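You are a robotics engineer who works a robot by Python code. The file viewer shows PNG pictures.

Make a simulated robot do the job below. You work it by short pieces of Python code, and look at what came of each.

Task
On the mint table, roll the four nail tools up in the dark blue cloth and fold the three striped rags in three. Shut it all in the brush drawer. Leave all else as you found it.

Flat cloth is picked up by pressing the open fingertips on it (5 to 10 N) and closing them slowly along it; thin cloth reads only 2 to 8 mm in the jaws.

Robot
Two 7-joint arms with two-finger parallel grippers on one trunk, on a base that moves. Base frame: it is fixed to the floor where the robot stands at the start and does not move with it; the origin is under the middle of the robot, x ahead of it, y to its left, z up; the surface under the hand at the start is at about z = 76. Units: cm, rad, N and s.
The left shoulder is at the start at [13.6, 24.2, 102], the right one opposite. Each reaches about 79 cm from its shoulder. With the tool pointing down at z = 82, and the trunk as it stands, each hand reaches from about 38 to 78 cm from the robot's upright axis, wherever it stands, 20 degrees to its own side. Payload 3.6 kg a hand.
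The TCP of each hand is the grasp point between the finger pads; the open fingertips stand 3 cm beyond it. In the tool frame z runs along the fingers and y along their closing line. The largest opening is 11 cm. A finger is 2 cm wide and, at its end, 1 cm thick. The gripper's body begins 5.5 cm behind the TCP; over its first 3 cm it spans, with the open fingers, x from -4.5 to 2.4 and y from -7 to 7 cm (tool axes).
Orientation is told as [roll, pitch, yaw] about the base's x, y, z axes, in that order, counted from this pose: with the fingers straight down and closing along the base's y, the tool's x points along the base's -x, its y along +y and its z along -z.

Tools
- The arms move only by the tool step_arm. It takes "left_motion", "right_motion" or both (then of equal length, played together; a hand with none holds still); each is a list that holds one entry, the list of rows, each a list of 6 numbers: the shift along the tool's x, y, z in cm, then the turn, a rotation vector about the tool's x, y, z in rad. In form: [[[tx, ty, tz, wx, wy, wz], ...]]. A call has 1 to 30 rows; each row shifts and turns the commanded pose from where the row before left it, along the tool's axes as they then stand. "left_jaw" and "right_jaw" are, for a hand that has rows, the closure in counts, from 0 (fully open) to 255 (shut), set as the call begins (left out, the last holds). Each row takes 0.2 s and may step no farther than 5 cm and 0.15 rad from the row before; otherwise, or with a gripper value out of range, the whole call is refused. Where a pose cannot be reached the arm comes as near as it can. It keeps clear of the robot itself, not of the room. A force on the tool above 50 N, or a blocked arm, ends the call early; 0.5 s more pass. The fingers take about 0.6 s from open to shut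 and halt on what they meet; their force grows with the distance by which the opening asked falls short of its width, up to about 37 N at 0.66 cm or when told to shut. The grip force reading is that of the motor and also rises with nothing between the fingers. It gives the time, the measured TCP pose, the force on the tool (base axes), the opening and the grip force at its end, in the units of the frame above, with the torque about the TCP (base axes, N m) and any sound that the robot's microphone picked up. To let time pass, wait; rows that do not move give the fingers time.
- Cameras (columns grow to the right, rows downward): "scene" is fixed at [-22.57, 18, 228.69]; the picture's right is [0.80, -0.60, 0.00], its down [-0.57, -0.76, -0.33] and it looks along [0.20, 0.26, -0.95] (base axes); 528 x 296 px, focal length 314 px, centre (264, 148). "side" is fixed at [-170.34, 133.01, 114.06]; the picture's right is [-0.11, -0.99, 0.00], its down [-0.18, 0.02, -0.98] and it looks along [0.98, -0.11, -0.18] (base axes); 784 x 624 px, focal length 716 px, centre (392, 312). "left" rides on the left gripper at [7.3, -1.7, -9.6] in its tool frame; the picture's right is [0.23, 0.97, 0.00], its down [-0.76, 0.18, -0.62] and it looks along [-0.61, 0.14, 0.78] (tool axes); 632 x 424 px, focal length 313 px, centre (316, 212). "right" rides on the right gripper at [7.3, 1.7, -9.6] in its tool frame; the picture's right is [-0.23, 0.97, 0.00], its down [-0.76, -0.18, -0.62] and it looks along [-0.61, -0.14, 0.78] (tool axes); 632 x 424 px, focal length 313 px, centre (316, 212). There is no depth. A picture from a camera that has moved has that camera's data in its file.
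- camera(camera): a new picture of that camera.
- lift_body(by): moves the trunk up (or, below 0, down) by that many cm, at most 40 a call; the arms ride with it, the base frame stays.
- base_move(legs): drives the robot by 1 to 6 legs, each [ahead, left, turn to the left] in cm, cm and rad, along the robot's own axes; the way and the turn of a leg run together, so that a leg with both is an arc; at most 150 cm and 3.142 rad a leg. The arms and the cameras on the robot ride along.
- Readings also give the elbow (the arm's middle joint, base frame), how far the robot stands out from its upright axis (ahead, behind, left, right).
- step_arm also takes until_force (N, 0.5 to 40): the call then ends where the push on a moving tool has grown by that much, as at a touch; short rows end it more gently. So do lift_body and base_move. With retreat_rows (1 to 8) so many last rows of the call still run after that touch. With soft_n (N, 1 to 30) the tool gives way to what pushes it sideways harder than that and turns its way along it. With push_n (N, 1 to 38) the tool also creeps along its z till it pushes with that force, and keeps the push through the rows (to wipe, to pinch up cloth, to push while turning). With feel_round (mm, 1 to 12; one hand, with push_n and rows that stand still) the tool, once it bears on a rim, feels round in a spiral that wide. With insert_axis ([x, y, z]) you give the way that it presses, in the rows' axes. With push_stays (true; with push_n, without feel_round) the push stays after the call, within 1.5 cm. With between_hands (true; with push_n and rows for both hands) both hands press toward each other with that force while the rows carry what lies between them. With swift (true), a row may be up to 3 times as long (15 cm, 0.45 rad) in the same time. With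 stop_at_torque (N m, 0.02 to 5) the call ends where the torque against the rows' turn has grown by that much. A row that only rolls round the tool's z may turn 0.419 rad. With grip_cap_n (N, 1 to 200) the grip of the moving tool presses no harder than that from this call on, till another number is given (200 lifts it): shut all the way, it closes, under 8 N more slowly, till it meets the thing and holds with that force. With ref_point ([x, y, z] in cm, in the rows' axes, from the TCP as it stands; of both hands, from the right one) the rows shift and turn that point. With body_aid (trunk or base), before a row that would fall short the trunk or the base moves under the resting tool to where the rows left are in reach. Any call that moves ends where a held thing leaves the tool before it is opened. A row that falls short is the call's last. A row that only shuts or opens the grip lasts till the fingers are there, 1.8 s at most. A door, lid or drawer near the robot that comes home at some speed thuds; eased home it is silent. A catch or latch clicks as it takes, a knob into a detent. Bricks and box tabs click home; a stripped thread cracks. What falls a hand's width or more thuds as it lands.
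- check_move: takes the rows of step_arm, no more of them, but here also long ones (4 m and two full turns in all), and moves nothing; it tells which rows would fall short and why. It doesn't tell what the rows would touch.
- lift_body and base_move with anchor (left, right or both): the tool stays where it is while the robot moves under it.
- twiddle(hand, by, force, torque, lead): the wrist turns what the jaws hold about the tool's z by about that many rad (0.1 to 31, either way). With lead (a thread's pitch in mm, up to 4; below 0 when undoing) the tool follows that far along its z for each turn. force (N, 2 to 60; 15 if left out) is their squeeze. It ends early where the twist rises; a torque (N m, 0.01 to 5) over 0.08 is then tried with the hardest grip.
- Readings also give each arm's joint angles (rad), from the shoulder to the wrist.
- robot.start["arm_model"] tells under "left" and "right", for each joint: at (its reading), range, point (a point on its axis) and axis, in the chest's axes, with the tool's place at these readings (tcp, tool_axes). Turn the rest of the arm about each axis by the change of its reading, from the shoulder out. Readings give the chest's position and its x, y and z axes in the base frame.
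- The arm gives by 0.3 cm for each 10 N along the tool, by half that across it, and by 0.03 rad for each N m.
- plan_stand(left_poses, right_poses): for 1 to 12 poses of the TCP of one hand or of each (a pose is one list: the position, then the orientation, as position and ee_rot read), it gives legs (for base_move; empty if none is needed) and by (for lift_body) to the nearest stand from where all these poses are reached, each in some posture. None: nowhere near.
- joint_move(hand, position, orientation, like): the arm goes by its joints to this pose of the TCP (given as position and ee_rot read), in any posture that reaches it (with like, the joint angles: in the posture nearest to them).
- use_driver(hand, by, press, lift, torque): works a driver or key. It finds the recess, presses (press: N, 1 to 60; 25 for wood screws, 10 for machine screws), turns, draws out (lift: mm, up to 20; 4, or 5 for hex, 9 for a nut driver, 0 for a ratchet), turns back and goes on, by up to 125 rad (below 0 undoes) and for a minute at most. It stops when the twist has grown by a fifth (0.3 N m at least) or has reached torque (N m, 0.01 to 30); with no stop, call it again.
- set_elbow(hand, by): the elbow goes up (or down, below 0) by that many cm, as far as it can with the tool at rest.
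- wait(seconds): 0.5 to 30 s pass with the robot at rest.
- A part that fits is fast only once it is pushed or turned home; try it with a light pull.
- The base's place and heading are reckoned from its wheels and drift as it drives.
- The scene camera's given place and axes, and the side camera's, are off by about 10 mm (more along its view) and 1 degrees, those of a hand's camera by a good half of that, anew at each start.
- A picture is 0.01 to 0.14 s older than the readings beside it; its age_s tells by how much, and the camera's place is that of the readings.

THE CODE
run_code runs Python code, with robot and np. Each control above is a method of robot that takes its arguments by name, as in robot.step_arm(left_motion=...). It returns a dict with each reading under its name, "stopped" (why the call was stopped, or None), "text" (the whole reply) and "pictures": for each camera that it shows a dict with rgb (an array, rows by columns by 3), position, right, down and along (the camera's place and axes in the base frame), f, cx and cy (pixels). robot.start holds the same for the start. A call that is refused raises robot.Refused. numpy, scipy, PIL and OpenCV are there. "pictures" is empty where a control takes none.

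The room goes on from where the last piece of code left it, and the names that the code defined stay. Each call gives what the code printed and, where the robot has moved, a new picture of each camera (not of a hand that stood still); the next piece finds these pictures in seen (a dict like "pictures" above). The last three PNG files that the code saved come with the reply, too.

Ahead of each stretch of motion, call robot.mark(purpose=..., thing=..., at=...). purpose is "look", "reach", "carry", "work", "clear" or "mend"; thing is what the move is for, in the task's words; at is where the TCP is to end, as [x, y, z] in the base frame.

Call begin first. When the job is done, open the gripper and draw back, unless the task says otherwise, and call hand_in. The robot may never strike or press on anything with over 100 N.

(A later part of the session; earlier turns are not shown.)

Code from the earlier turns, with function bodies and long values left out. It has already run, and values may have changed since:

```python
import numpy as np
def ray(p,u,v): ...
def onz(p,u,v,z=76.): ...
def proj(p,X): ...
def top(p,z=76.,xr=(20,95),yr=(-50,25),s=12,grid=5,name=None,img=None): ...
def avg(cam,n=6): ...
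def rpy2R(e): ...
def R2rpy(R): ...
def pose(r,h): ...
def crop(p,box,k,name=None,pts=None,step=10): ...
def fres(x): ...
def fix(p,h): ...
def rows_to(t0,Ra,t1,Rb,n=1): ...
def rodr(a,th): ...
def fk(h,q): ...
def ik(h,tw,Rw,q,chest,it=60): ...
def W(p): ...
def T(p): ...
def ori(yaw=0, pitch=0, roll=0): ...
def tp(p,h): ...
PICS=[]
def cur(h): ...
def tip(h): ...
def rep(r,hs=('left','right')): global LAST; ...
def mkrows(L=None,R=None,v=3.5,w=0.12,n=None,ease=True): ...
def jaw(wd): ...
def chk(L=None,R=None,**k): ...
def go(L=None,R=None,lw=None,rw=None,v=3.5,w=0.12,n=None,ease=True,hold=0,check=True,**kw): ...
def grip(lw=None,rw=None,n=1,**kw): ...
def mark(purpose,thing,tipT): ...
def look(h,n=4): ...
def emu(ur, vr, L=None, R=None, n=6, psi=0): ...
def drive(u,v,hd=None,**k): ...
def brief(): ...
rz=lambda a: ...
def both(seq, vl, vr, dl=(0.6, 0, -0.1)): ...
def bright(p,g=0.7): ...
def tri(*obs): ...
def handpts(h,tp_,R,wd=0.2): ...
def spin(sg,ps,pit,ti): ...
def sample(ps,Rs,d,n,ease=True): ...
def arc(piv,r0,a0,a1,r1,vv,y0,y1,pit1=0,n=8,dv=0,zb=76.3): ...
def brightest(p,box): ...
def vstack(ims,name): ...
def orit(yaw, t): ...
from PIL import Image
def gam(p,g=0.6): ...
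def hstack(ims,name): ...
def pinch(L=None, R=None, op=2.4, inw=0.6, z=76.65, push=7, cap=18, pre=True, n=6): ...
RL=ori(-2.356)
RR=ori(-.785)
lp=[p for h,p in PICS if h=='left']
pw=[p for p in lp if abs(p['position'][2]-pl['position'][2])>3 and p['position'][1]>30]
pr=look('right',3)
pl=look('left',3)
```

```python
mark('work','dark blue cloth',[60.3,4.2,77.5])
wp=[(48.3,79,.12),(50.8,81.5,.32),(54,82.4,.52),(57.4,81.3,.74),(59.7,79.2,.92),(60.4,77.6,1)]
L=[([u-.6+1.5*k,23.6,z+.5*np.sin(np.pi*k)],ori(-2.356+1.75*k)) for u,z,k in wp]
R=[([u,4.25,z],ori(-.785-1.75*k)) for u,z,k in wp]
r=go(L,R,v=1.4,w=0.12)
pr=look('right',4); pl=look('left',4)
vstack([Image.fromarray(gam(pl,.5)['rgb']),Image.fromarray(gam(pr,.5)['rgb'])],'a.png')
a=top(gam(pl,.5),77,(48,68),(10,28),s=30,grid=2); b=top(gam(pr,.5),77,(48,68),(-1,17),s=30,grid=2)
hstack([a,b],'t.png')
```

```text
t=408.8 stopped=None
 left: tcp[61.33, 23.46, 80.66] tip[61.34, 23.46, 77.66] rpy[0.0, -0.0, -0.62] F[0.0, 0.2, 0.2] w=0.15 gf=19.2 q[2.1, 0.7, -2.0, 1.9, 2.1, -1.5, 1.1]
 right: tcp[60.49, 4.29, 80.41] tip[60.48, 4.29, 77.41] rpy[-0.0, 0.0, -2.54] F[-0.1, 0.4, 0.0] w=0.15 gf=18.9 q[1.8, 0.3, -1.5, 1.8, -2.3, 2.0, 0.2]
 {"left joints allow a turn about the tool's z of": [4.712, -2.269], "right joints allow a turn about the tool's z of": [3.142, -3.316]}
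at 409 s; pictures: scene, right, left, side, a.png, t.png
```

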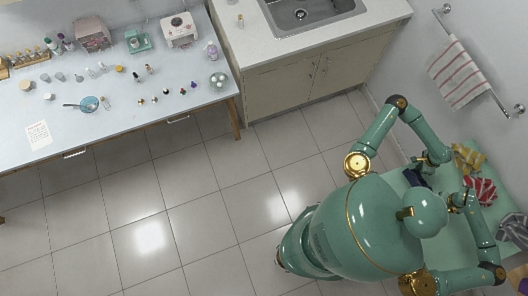

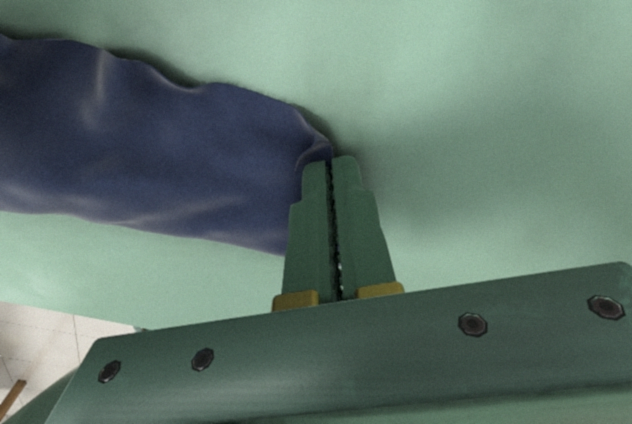

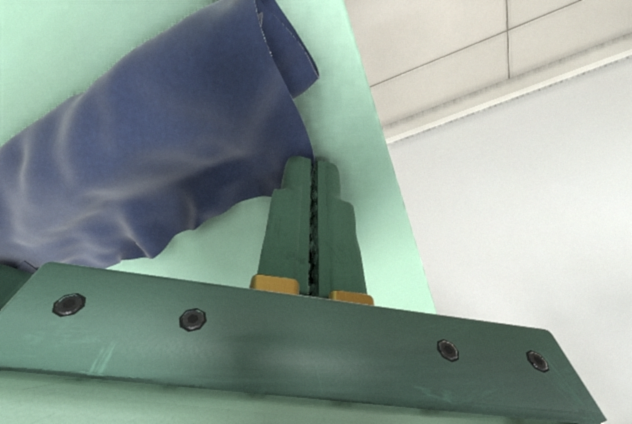

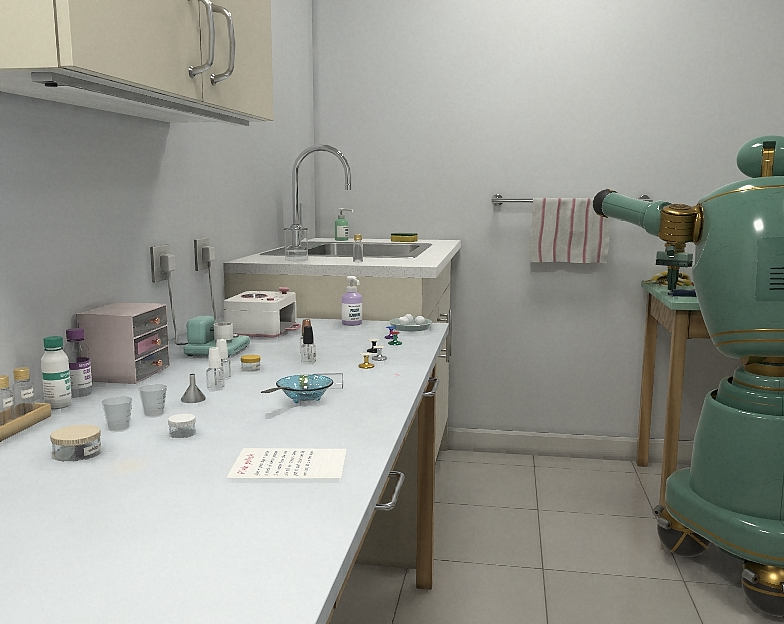

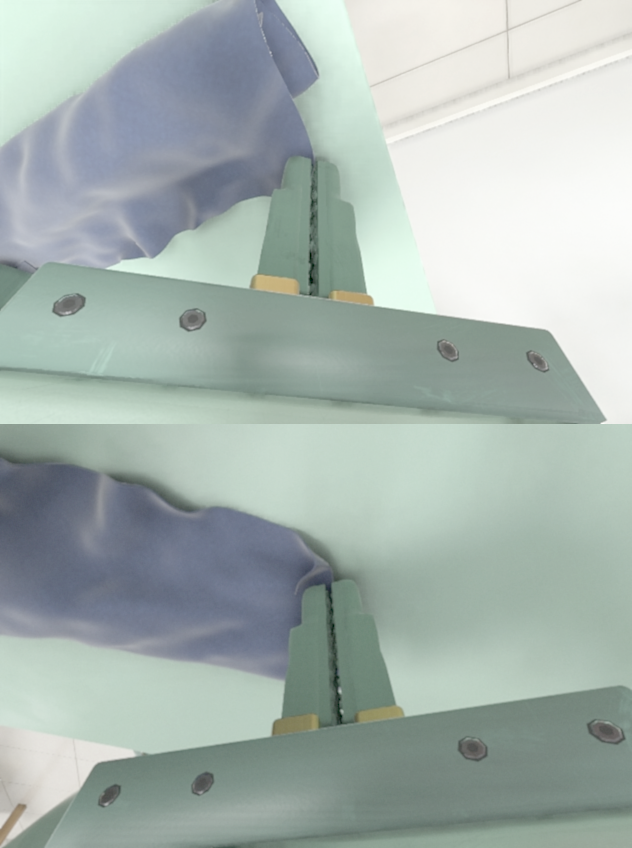

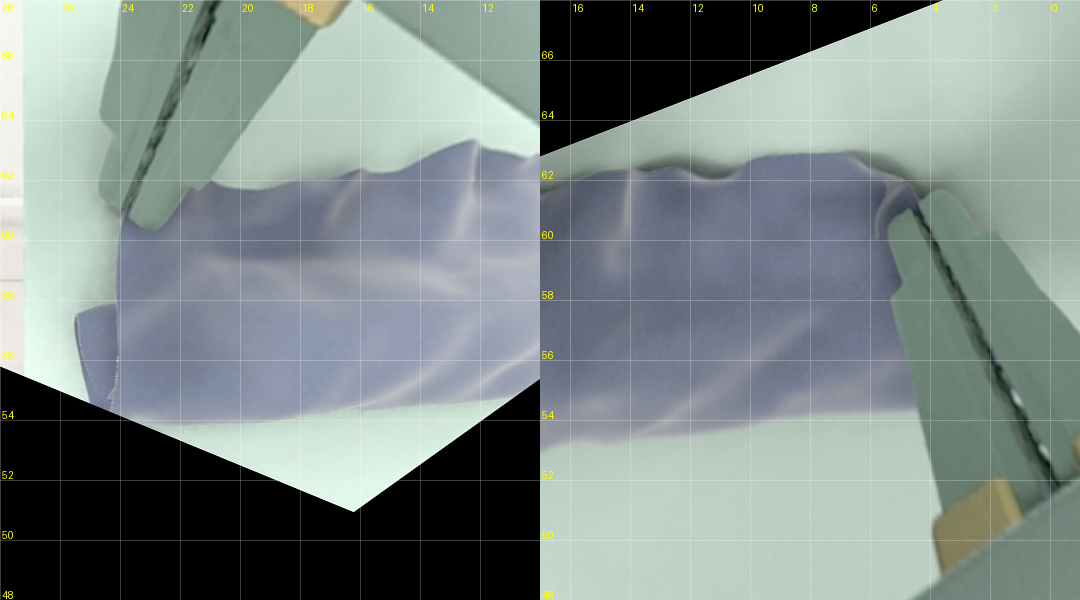

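```python
r=go([([61.4,24.3,76.9],None)],[([60.6,3.4,76.8],None)],v=0.8,until_force=3)
mark('clear','dark blue cloth',[61,3,81])
r=grip(lw=1.8,rw=1.8,n=2)
print(emu(1,0,[([68.5,-1,76.4],ori(0,-.3,0))],[([68.5,-24,76.4],ori(0,-.3,0))]))
print(emu(1,0,[([68.5,25,76.4],ori(0,-.3,0))],[([68.5,2,76.4],ori(0,-.3,0))]))
print(emu(1,0,[([66,25,76.4],ori(0,0,0))],[([66,2,76.4],ori(0,0,0))]))
print(emu(1,0,[([62,25,76.4],ori(0,0,0))],[([62,2,76.4],ori(0,0,0))]))
pr=look('right',4); pl=look('left',4)
vstack([Image.fromarray(gam(pl,.5)['rgb']),Image.fromarray(gam(pr,.5)['rgb'])],'a.png')
```

```text
t=410.2 stopped=None
 left: tcp[61.35, 24.31, 79.86] tip[61.36, 24.32, 76.86] rpy[0.0, -0.0, -0.62] F[0.0, 0.2, 0.0] w=0.15 gf=18.8 q[2.1, 0.7, -2.0, 1.9, 2.1, -1.5, 1.1]
 right: tcp[60.51, 3.42, 79.84] tip[60.51, 3.43, 76.84] rpy[-0.0, 0.0, -2.53] F[-0.1, 0.3, 0.3] w=0.15 gf=18.9 q[1.7, 0.3, -1.5, 1.8, -2.4, 2.0, 0.2]
 {"left joints allow a turn about the tool's z of": [4.712, -2.269], "right joints allow a turn about the tool's z of": [3.142, -3.316]}
t=411.3 stopped=None
 left: tcp[61.36, 24.27, 79.86] tip[61.37, 24.27, 76.86] rpy[0.0, -0.0, -0.61] F[0.5, 0.2, -0.2] w=1.86 gf=0.0 q[2.1, 0.7, -2.0, 1.9, 2.1, -1.5, 1.1]
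 right: tcp[60.58, 3.42, 79.77] tip[60.57, 3.43, 76.77] rpy[-0.0, 0.0, -2.53] F[0.2, -0.0, 0.3] w=1.77 gf=0.0 q[1.7, 0.3, -1.5, 1.8, -2.4, 2.0, 0.2]
 {'left_mean force': [0.37, 0.19, 0.07], 'right_mean force': [0.1, 0.09, 0.29], "left joints allow a turn about the tool's z of": [4.712, -2.269], "right joints allow a turn about the tool's z of": [3.142, -3.316]}
every row is in reach
every row is in reach
every row is in reach
every row is in reach
at 411 s; pictures: scene, right, left, side, a.png
```

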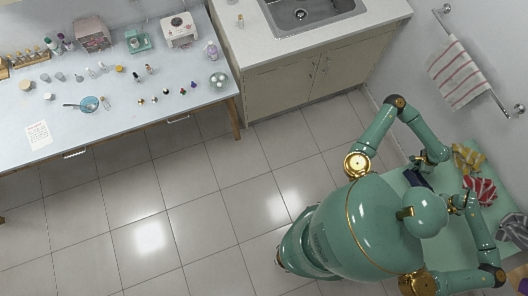

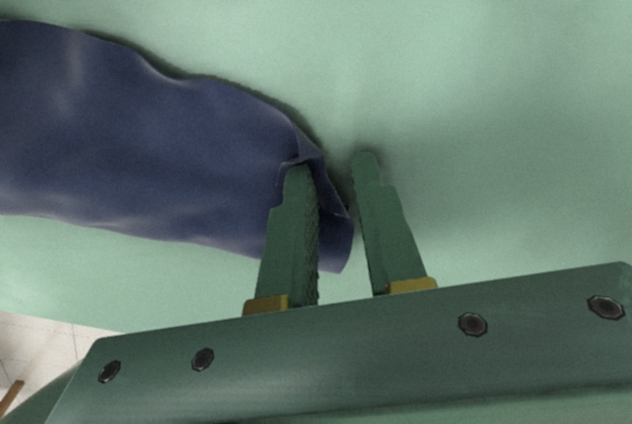

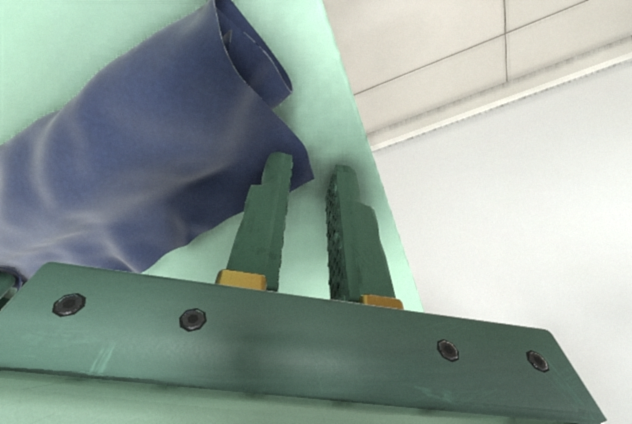

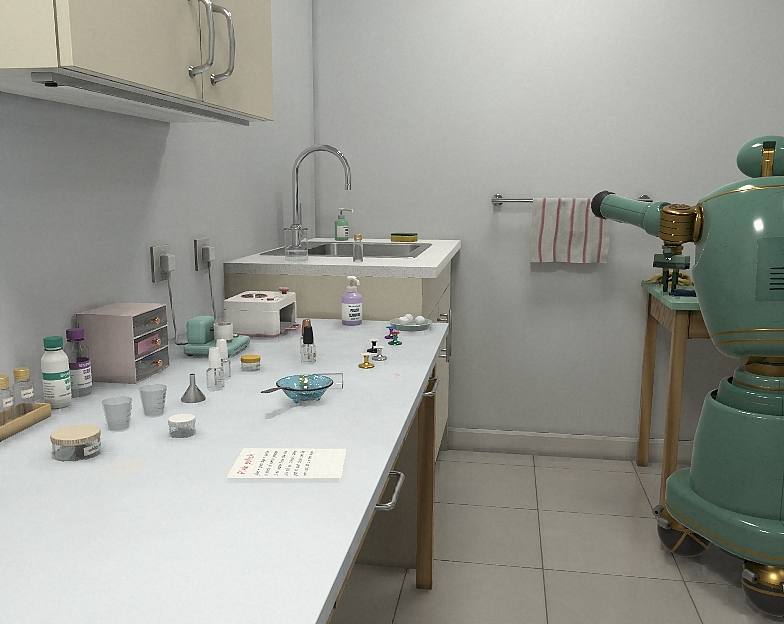

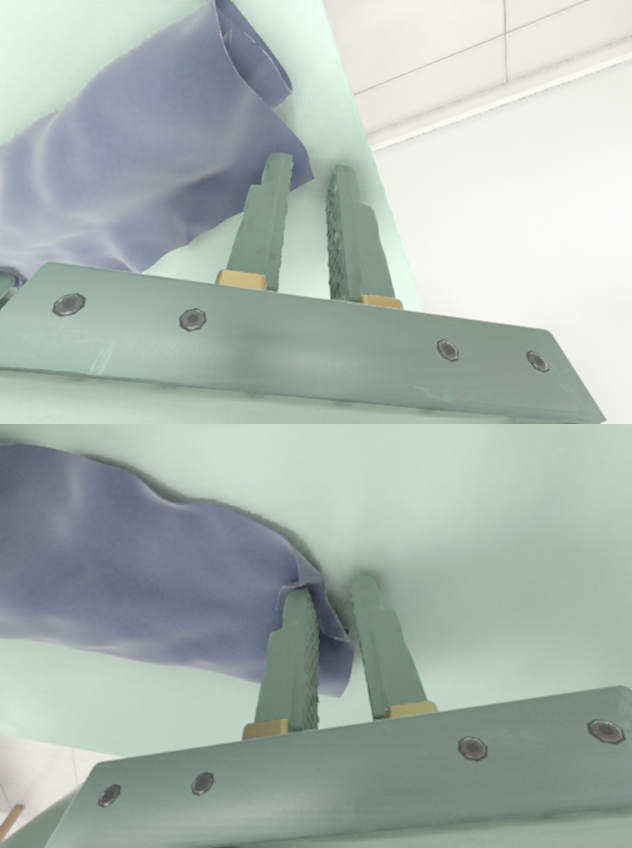

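```python
L=[([61.5,24.6,81],None),([62,22,88],ori(-.5,-.2,-.1)),([64,18,91],ori(-.4,-.4,-.2))]
R=[([60.6,3.3,81],None),([62,1,88],ori(-1.7,-.15,0)),([66,-1,91],ori(-.6,-.35,0))]
print(chk(L,R,w=.14))
r=go(L,R,lw=3,rw=3,w=.14)
pr=look('right',4); pl=look('left',4)
top(gam(pl,.7),76.6,(42,98),(-28,28),s=17,grid=2,name='t.png')
top(gam(pr,.7),76.6,(42,98),(-28,28),s=17,grid=2,name='t2.png')
```

```text
17 rows: every row is in reach
t=415.1 stopped=None
 left: tcp[62.92, 18.62, 93.72] tip[64.09, 18.07, 91.01] rpy[-0.04, -0.44, -0.35] F[-0.1, -0.1, -0.2] w=3.04 gf=0.1 q[2.4, 0.7, -1.8, 2.1, 2.0, -1.4, 1.5]
 right: tcp[64.91, -0.97, 93.89] tip[65.95, -0.98, 91.08] rpy[0.2, -0.29, -0.63] F[0.2, 0.4, 0.4] w=3.07 gf=0.1 q[2.3, 0.5, -1.7, 1.9, -2.1, 1.8, -1.7]
 {"left joints allow a turn about the tool's z of": [4.712, -1.571], "right joints allow a turn about the tool's z of": [5.061, -1.396]}
at 415 s; pictures: scene, right, left, side, t.png, t2.png
```

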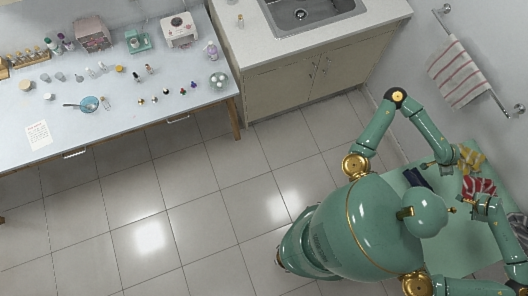

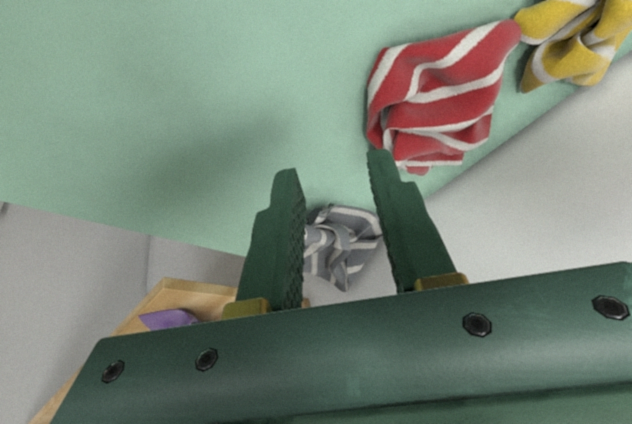

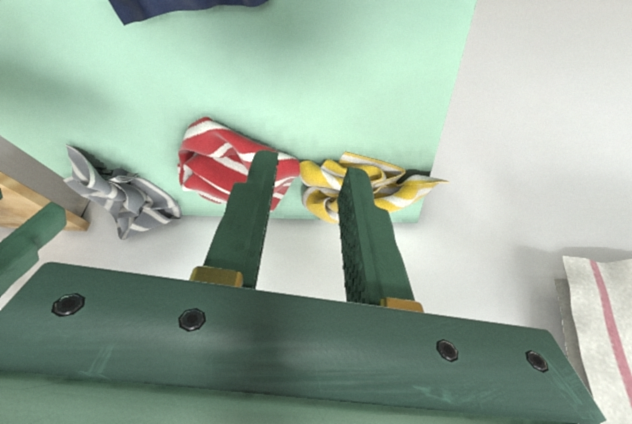

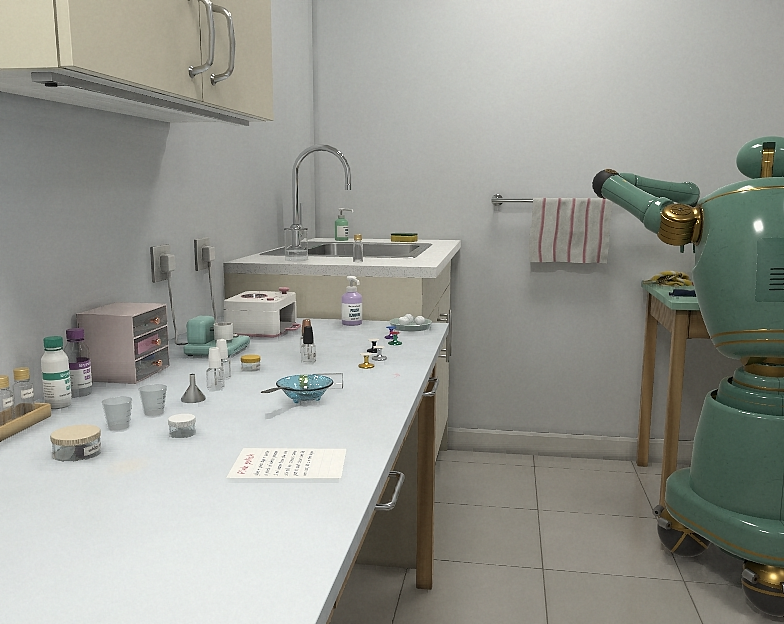

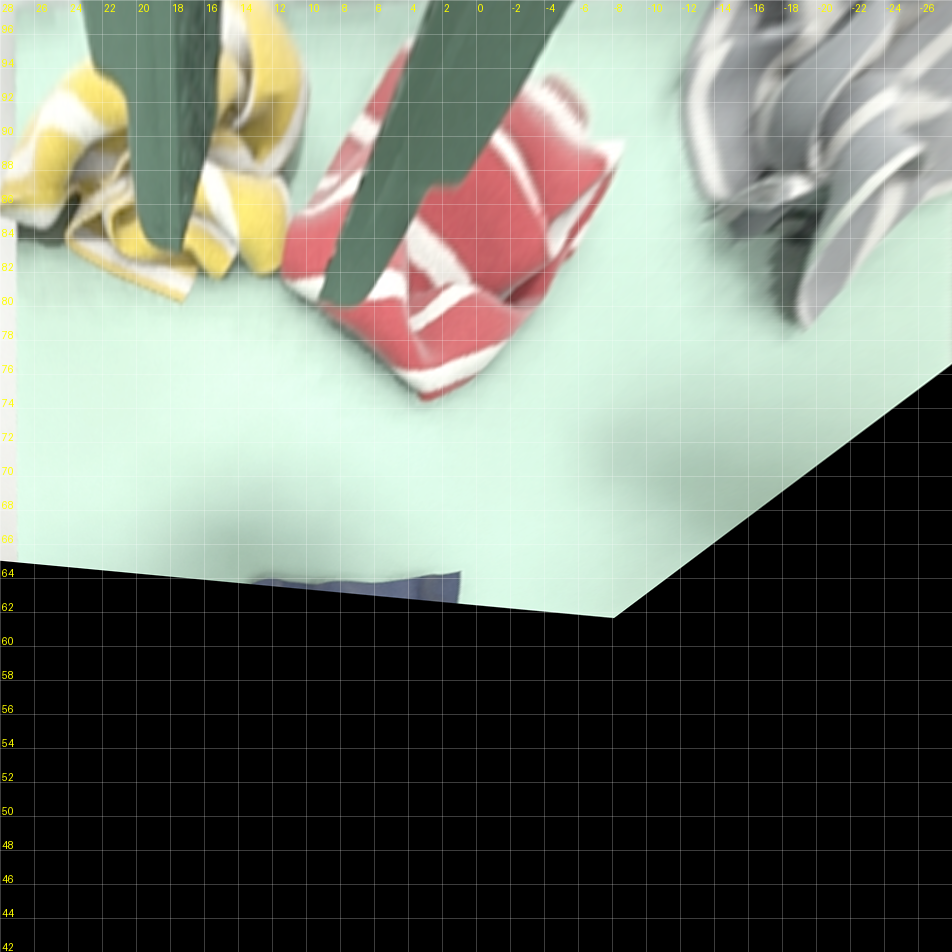

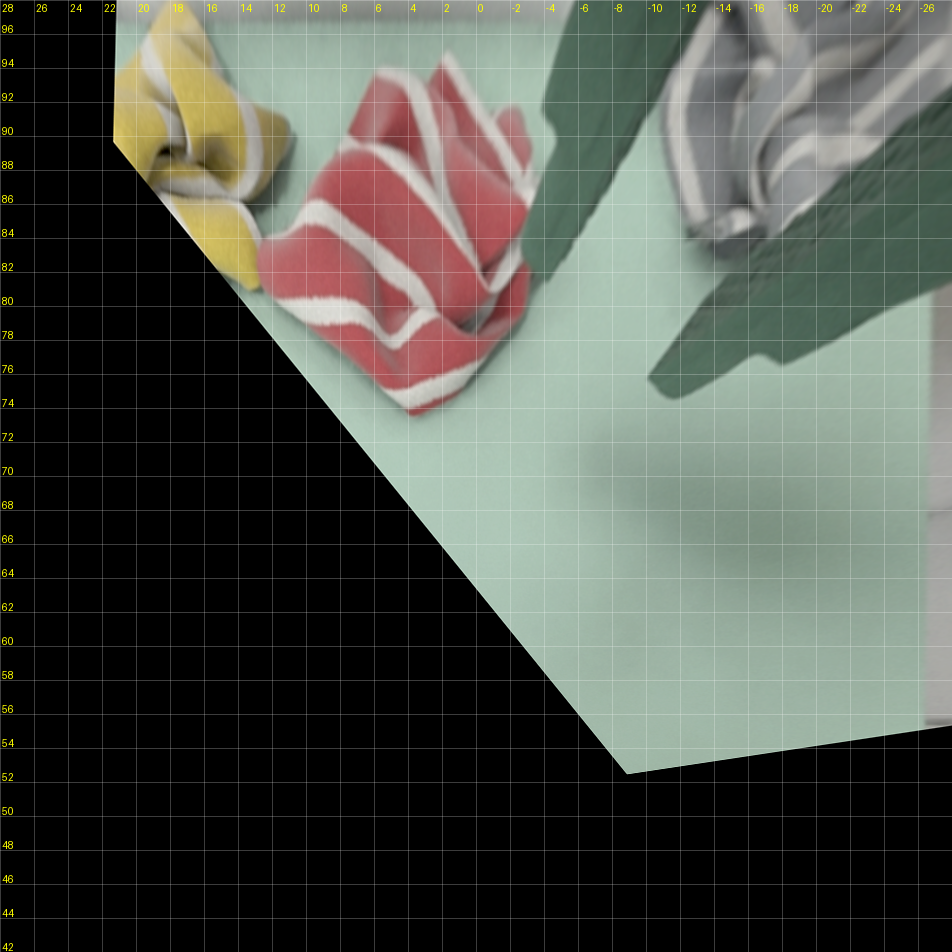

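```python
mark('reach','grey striped rag',[66,-19.5,91])
r=drive(9.3,-11)
pr=look('right',5); pl=look('left',5)
top(gam(pl,.8),77.5,(70,98),(-30,14),s=20,grid=2,name='t.png')
top(gam(pr,.8),77.5,(70,98),(-30,14),s=20,grid=2,name='t2.png')
```

```text
t=416.7 stopped=None
 left: tcp[62.33, 0.02, 93.72] tip[63.5, -0.53, 91.01] rpy[-0.04, -0.44, -0.35] F[0.8, 0.1, -0.2] w=3.04 gf=0.1 q[2.4, 0.7, -1.8, 2.1, 2.0, -1.4, 1.5]
 right: tcp[64.33, -19.58, 93.91] tip[65.37, -19.58, 91.1] rpy[0.2, -0.29, -0.63] F[0.1, 0.0, 0.2] w=3.07 gf=0.1 q[2.3, 0.5, -1.7, 1.9, -2.1, 1.8, -1.7]
base [  9.54 -11.3    0.  ] -0.002
at 417 s; pictures: scene, right, left, side, t.png, t2.png
```

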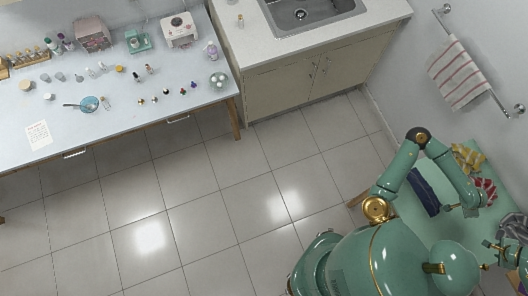

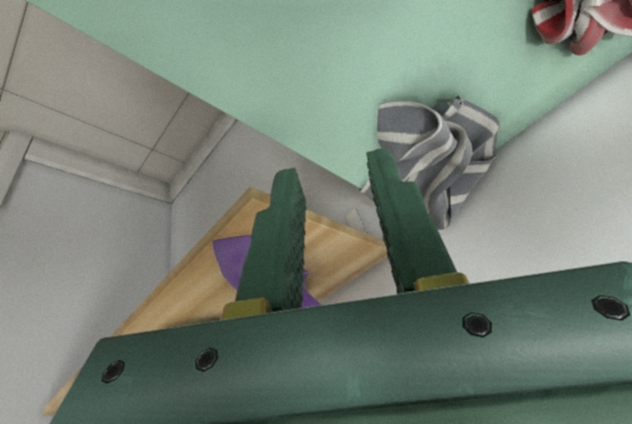

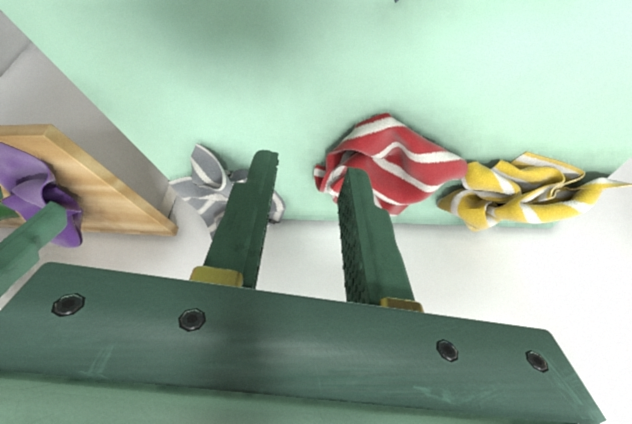

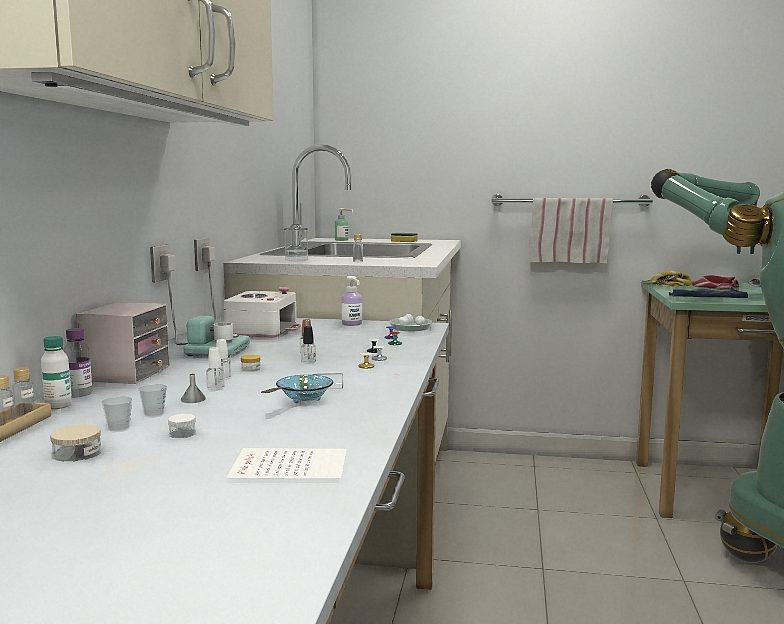

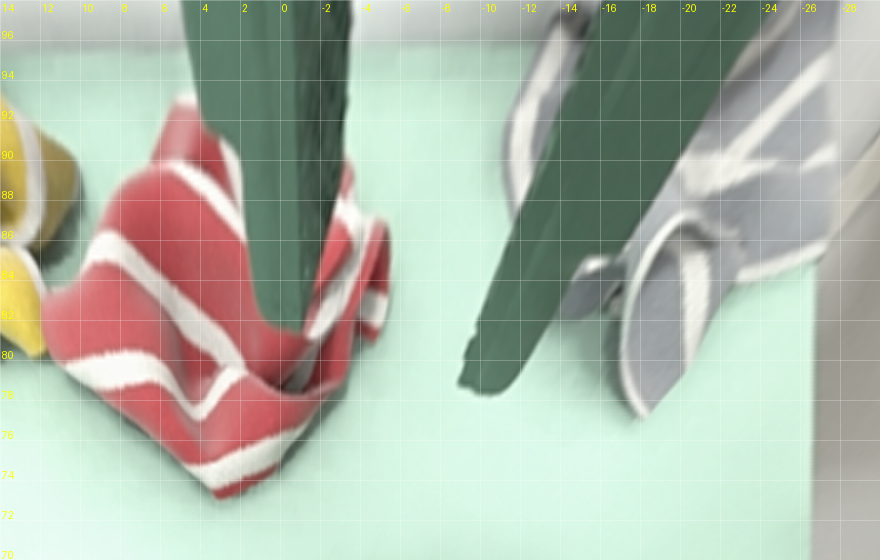

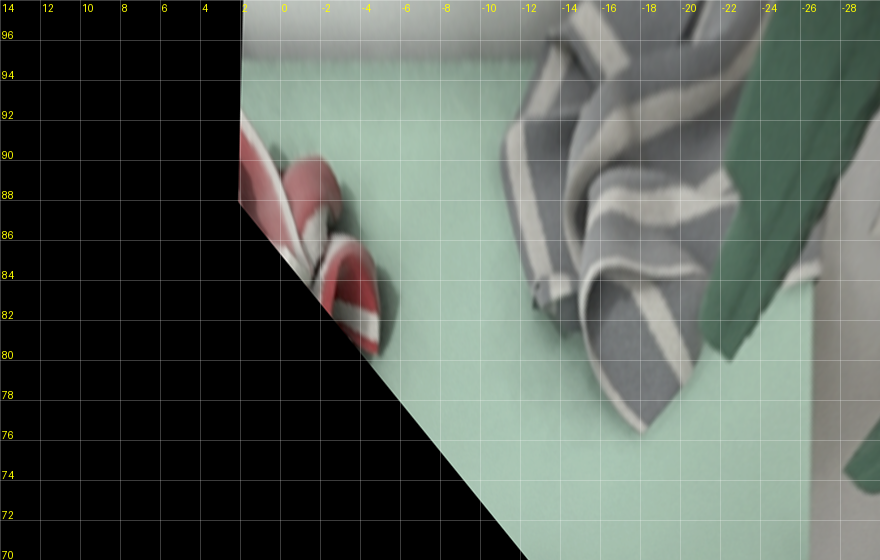

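```python
psd=avg('side',16)
crop(psd,(680,280,784,350),10,'a.png')
a=crop(gam(pr,.8),(350,80,520,240),5); b=crop(gam(pl,.9),(160,130,300,240),6)
vstack([a,b],'b.png')
print(tri((pr,379,104),(pl,199,144)))
```

```text
(array([ 76.83, -18.04,  77.29]), [0.34, 0.34])
at 417 s; pictures: a.png, b.png
```

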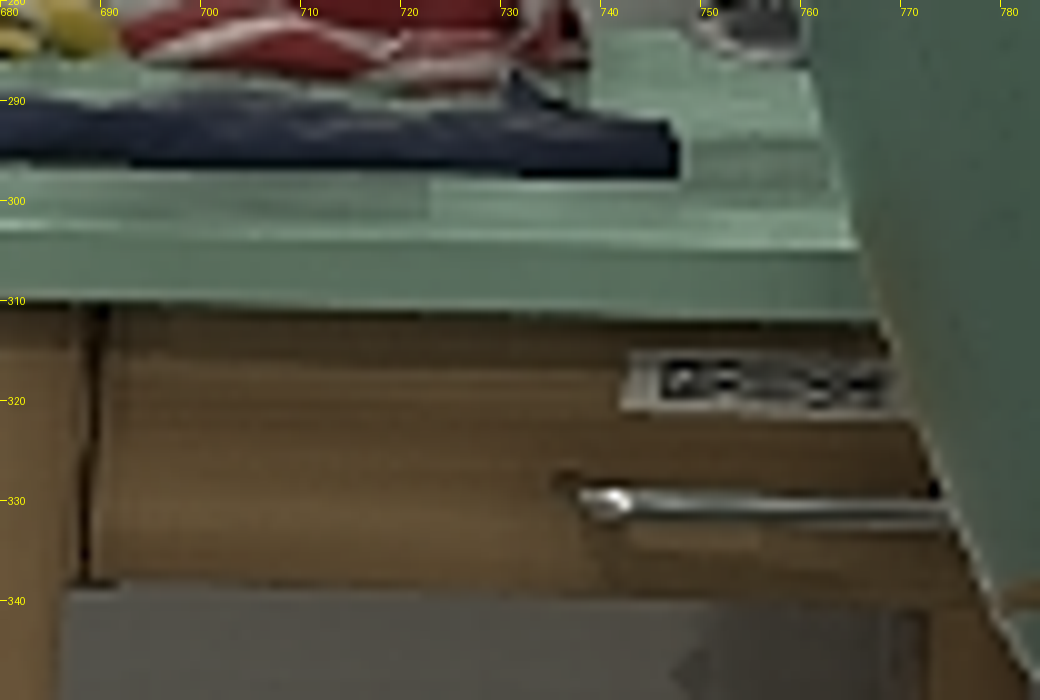

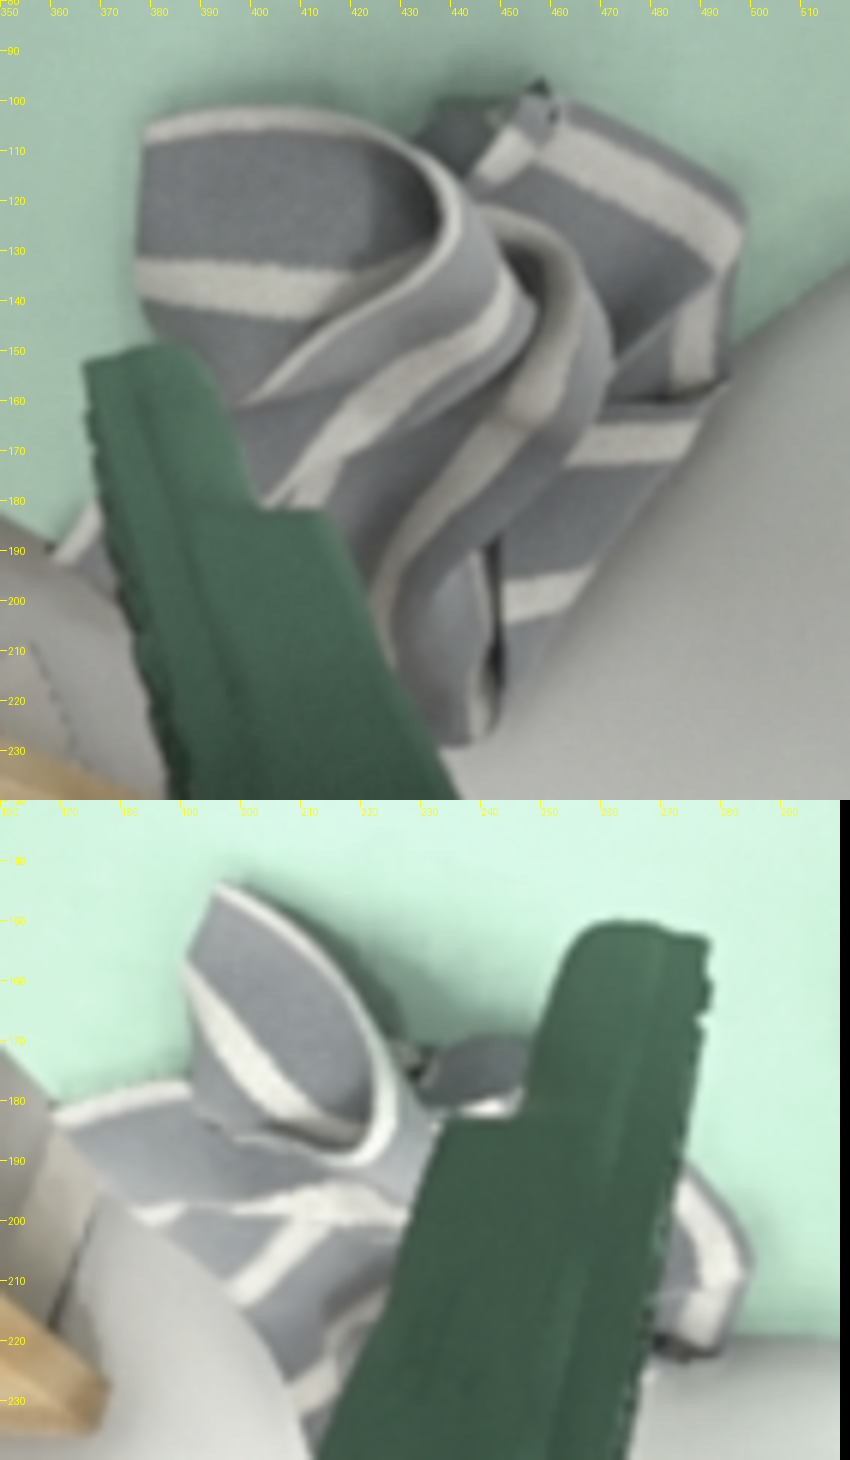

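```python
mark('reach','grey striped rag',[76.5,-18,81])
RL=ori(0,-.35,-.1)
L=[([70,-10,88],ori(-.15,-.38,-.15)),([76.3,-18,81.5],RL)]
R=[([65,-29,91],ori(-.8,-.3,.2)),([65,-34,89],ori(-.9,-.3,.35))]
print(chk(L,R))
print(chk(L+[([78.5,-18.2,76.6],RL)],R+[R[-1]]))
r=go(L,R,lw=4)
pr=look('right',5); pl=look('left',5)
a=top(gam(pl,.9),77,(72,92),(-28,-10),s=30,grid=1); b=top(gam(pr,.8),77,(72,92),(-28,-10),s=30,grid=1)
hstack([a,b],'t.png')
```

```text
8 rows: every row is in reach
10 rows: every row is in reach
t=418.7 stopped=None
 left: tcp[75.31, -17.82, 84.25] tip[76.33, -18.09, 81.44] rpy[-0.1, -0.34, 0.03] F[0.3, 0.2, 0.0] w=4.06 gf=0.0 q[2.1, -0.1, -1.9, 1.1, 2.0, -1.4, 1.6]
 right: tcp[64.14, -35.08, 91.6] tip[65.03, -34.09, 88.91] rpy[0.45, 0.1, -0.94] F[0.4, 0.4, 0.6] w=3.07 gf=0.0 q[2.0, 1.1, -1.5, 2.0, -1.9, 1.5, -1.7]
 {"left joints allow a turn about the tool's z of": [4.538, -1.745], "right joints allow a turn about the tool's z of": [5.236, -1.222]}
at 419 s; pictures: scene, right, left, side, t.png
```

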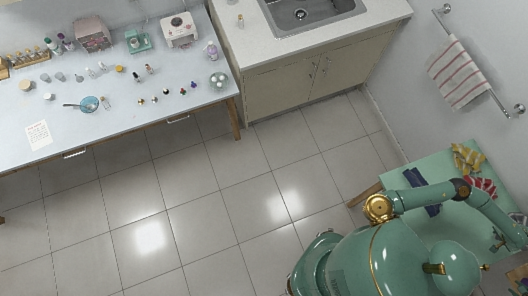

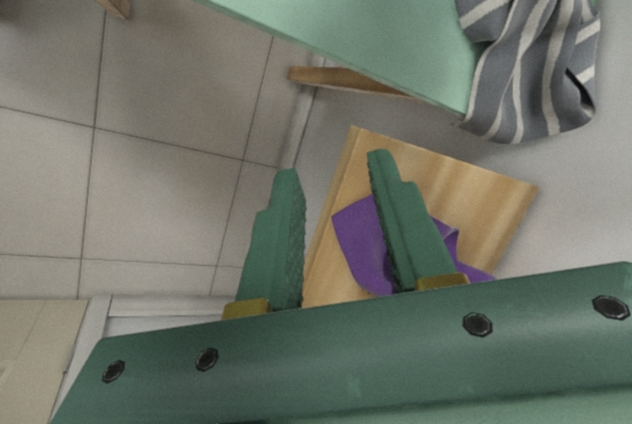

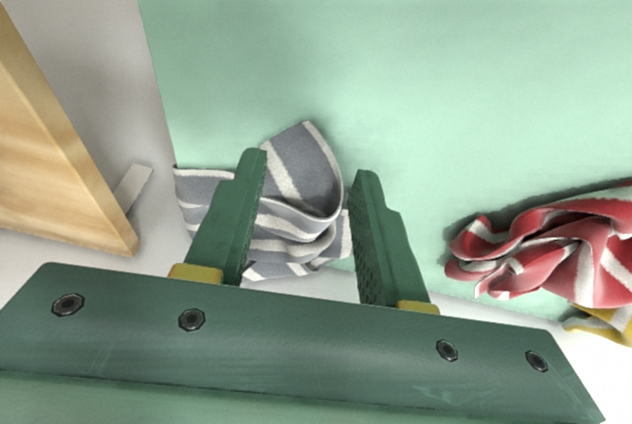

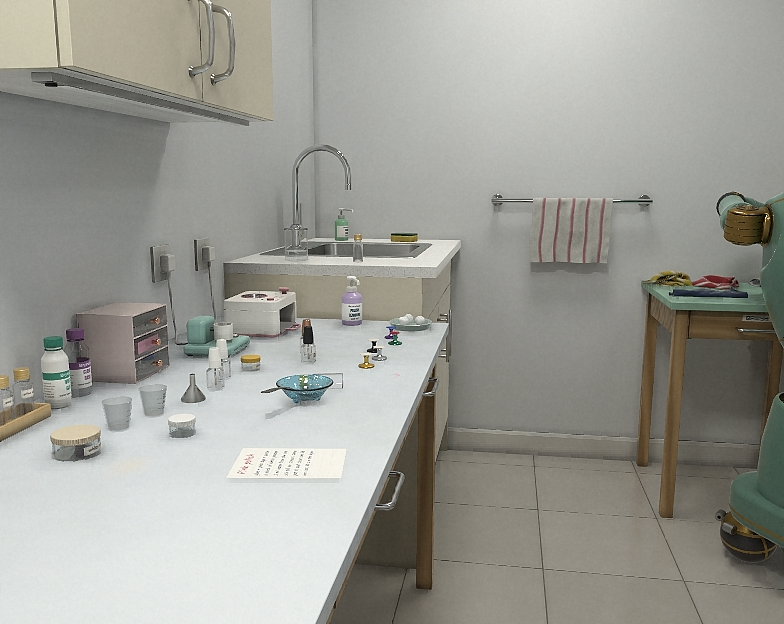

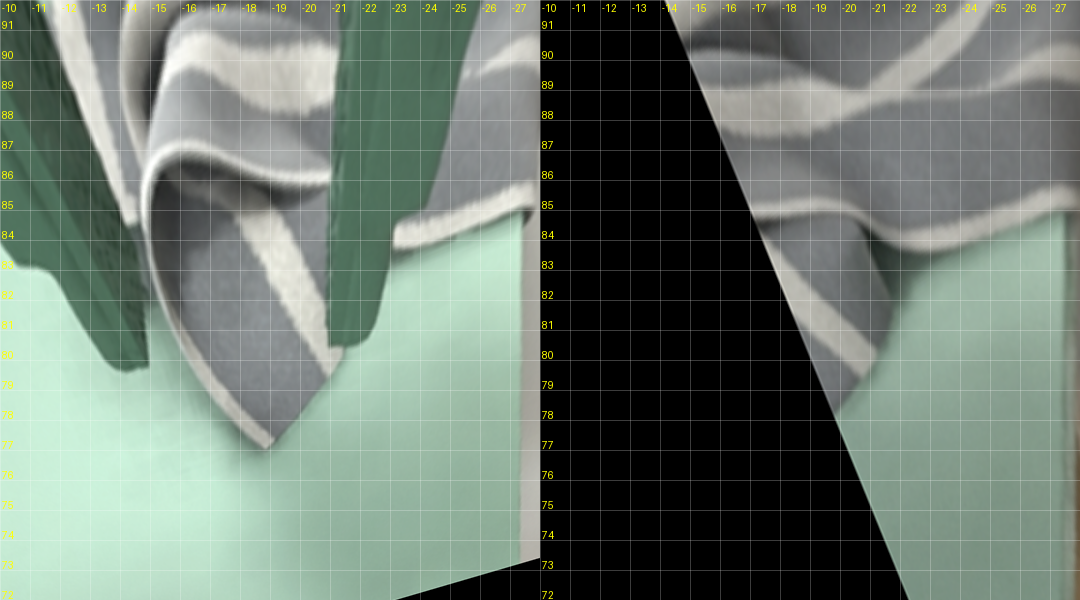

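```python
RL=ori(0,-.33,0)
mark('reach','grey striped rag',[79.9,-18.8,76.7])
print(chk([([79.9,-17.3,77.0],RL)]))
r=pinch(((79.7,-17.35),RL,(0,-1)),None,op=4.0,inw=1.3,z=77.05)
pl=look('left',3)
crop(gam(pl,.9),(200,60,430,260),4,'a.png')
```

```text
2 rows: every row is in reach
t=420.0 stopped=None
 left: tcp[78.74, -17.32, 79.95] tip[79.72, -17.34, 77.11] rpy[-0.0, -0.33, -0.0] F[0.1, 0.1, -0.4] w=4.06 gf=0.0 q[1.9, -0.2, -1.9, 0.7, 2.0, -1.4, 1.4]
 {"left joints allow a turn about the tool's z of": [4.363, -1.745]}
t=421.1 stopped=None
 left: tcp[78.88, -17.35, 79.6] tip[79.86, -17.37, 76.77] rpy[-0.01, -0.34, 0.0] F[-2.0, 1.2, 7.8] w=4.03 gf=0.0 q[1.9, -0.2, -1.9, 0.7, 2.0, -1.4, 1.4]
 {'left_mean force': [-0.46, 0.62, 2.78], 'right_mean force': [0.6, 0.2, 0.33], "left joints allow a turn about the tool's z of": [4.363, -1.745]}
t=423.5 stopped=None
 left: tcp[78.92, -18.67, 79.59] tip[79.92, -18.67, 76.76] rpy[0.0, -0.34, 0.0] F[-0.3, 1.9, 7.6] w=0.19 gf=18.5 q[1.9, -0.3, -1.9, 0.6, 2.0, -1.4, 1.4]
 {'left_mean force': [0.75, 0.3, 7.8], 'right_mean force': [0.61, 0.34, 0.46], "left joints allow a turn about the tool's z of": [4.363, -1.745]}
at 424 s; pictures: scene, left, side, a.png
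```

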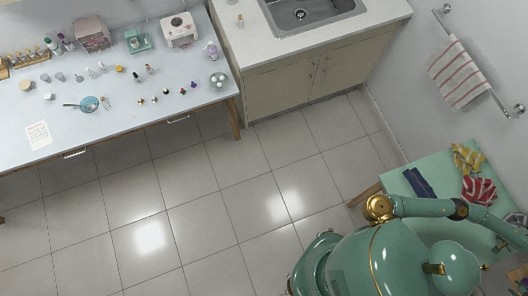

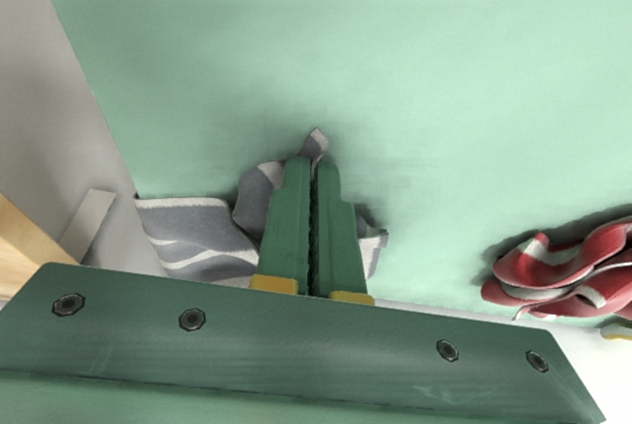

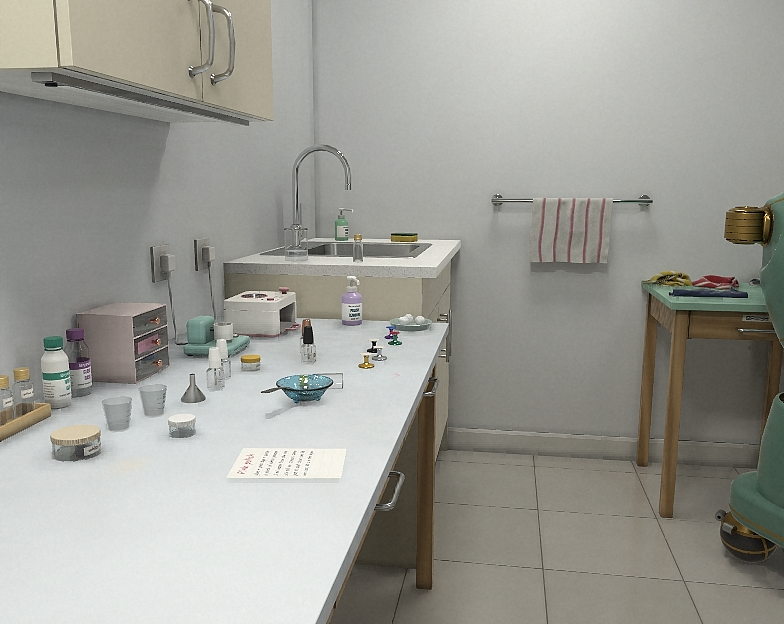

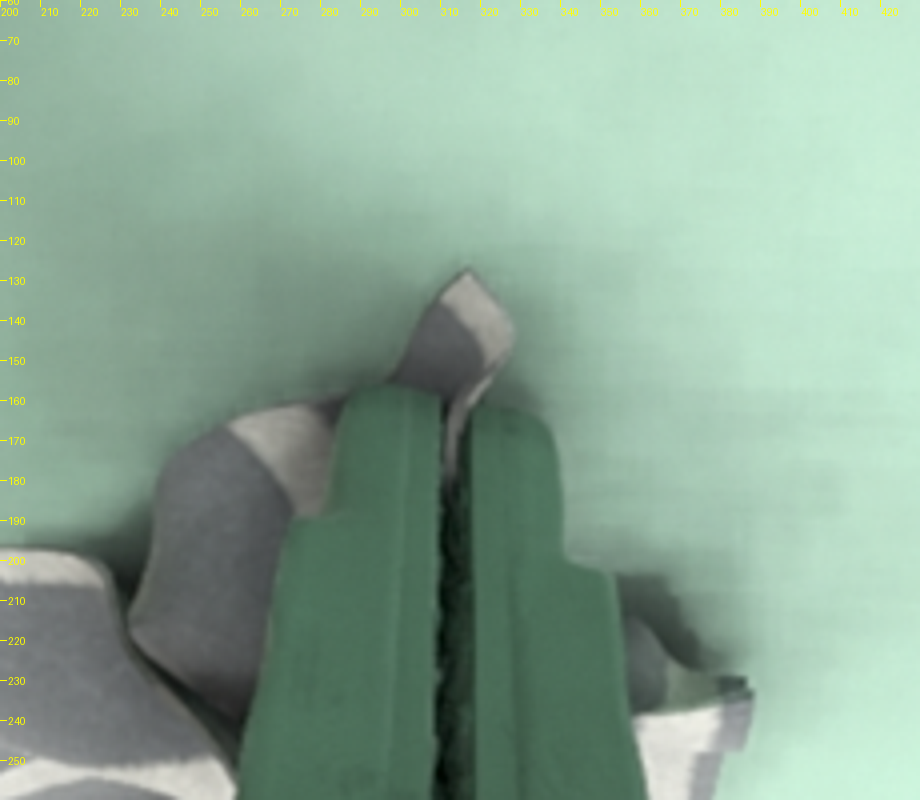

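```python
mark('work','grey striped rag',[56,-4,82])
L=[([77.5,-17,81],ori(-.3,-.33,-.05)),([67,-10,84],ori(-1.2,-.2,-.1)),([56,-4,82],ori(-2.0,0,-.15))]
R=[([65,-33,89],ori(-.9,-.3,.3)),([66,-29,88],ori(-.85,-.3,.2)),([68,-24,87],ori(-.785,-.25,.1))]
print(chk(L,R,v=2.5))
r=go(L,R,v=2.5)
pr=look('right',4); pl=look('left',4)
a=top(gam(pl,.9),77,(50,96),(-30,2),s=18,grid=2); b=top(gam(pr,.8),77,(50,96),(-30,2),s=18,grid=2)
hstack([a,b],'t.png')
```

```text
18 rows: every row is in reach
t=427.6 stopped=None
 left: tcp[56.05, -3.54, 84.8] tip[56.03, -3.99, 81.83] rpy[0.06, -0.14, -2.0] F[0.6, 0.5, -0.3] w=0.19 gf=18.7 q[2.0, 0.6, -1.6, 2.1, 2.2, -1.7, -0.0]
 right: tcp[67.25, -24.28, 89.85] tip[67.99, -23.98, 86.96] rpy[0.25, -0.1, -0.81] F[0.5, 0.5, 0.7] w=3.07 gf=0.0 q[2.1, 0.6, -1.7, 1.8, -2.1, 1.7, -1.6]
 {"left joints allow a turn about the tool's z of": [3.665, -3.84], "right joints allow a turn about the tool's z of": [5.061, -1.396]}
at 428 s; pictures: scene, right, left, side, t.png
```

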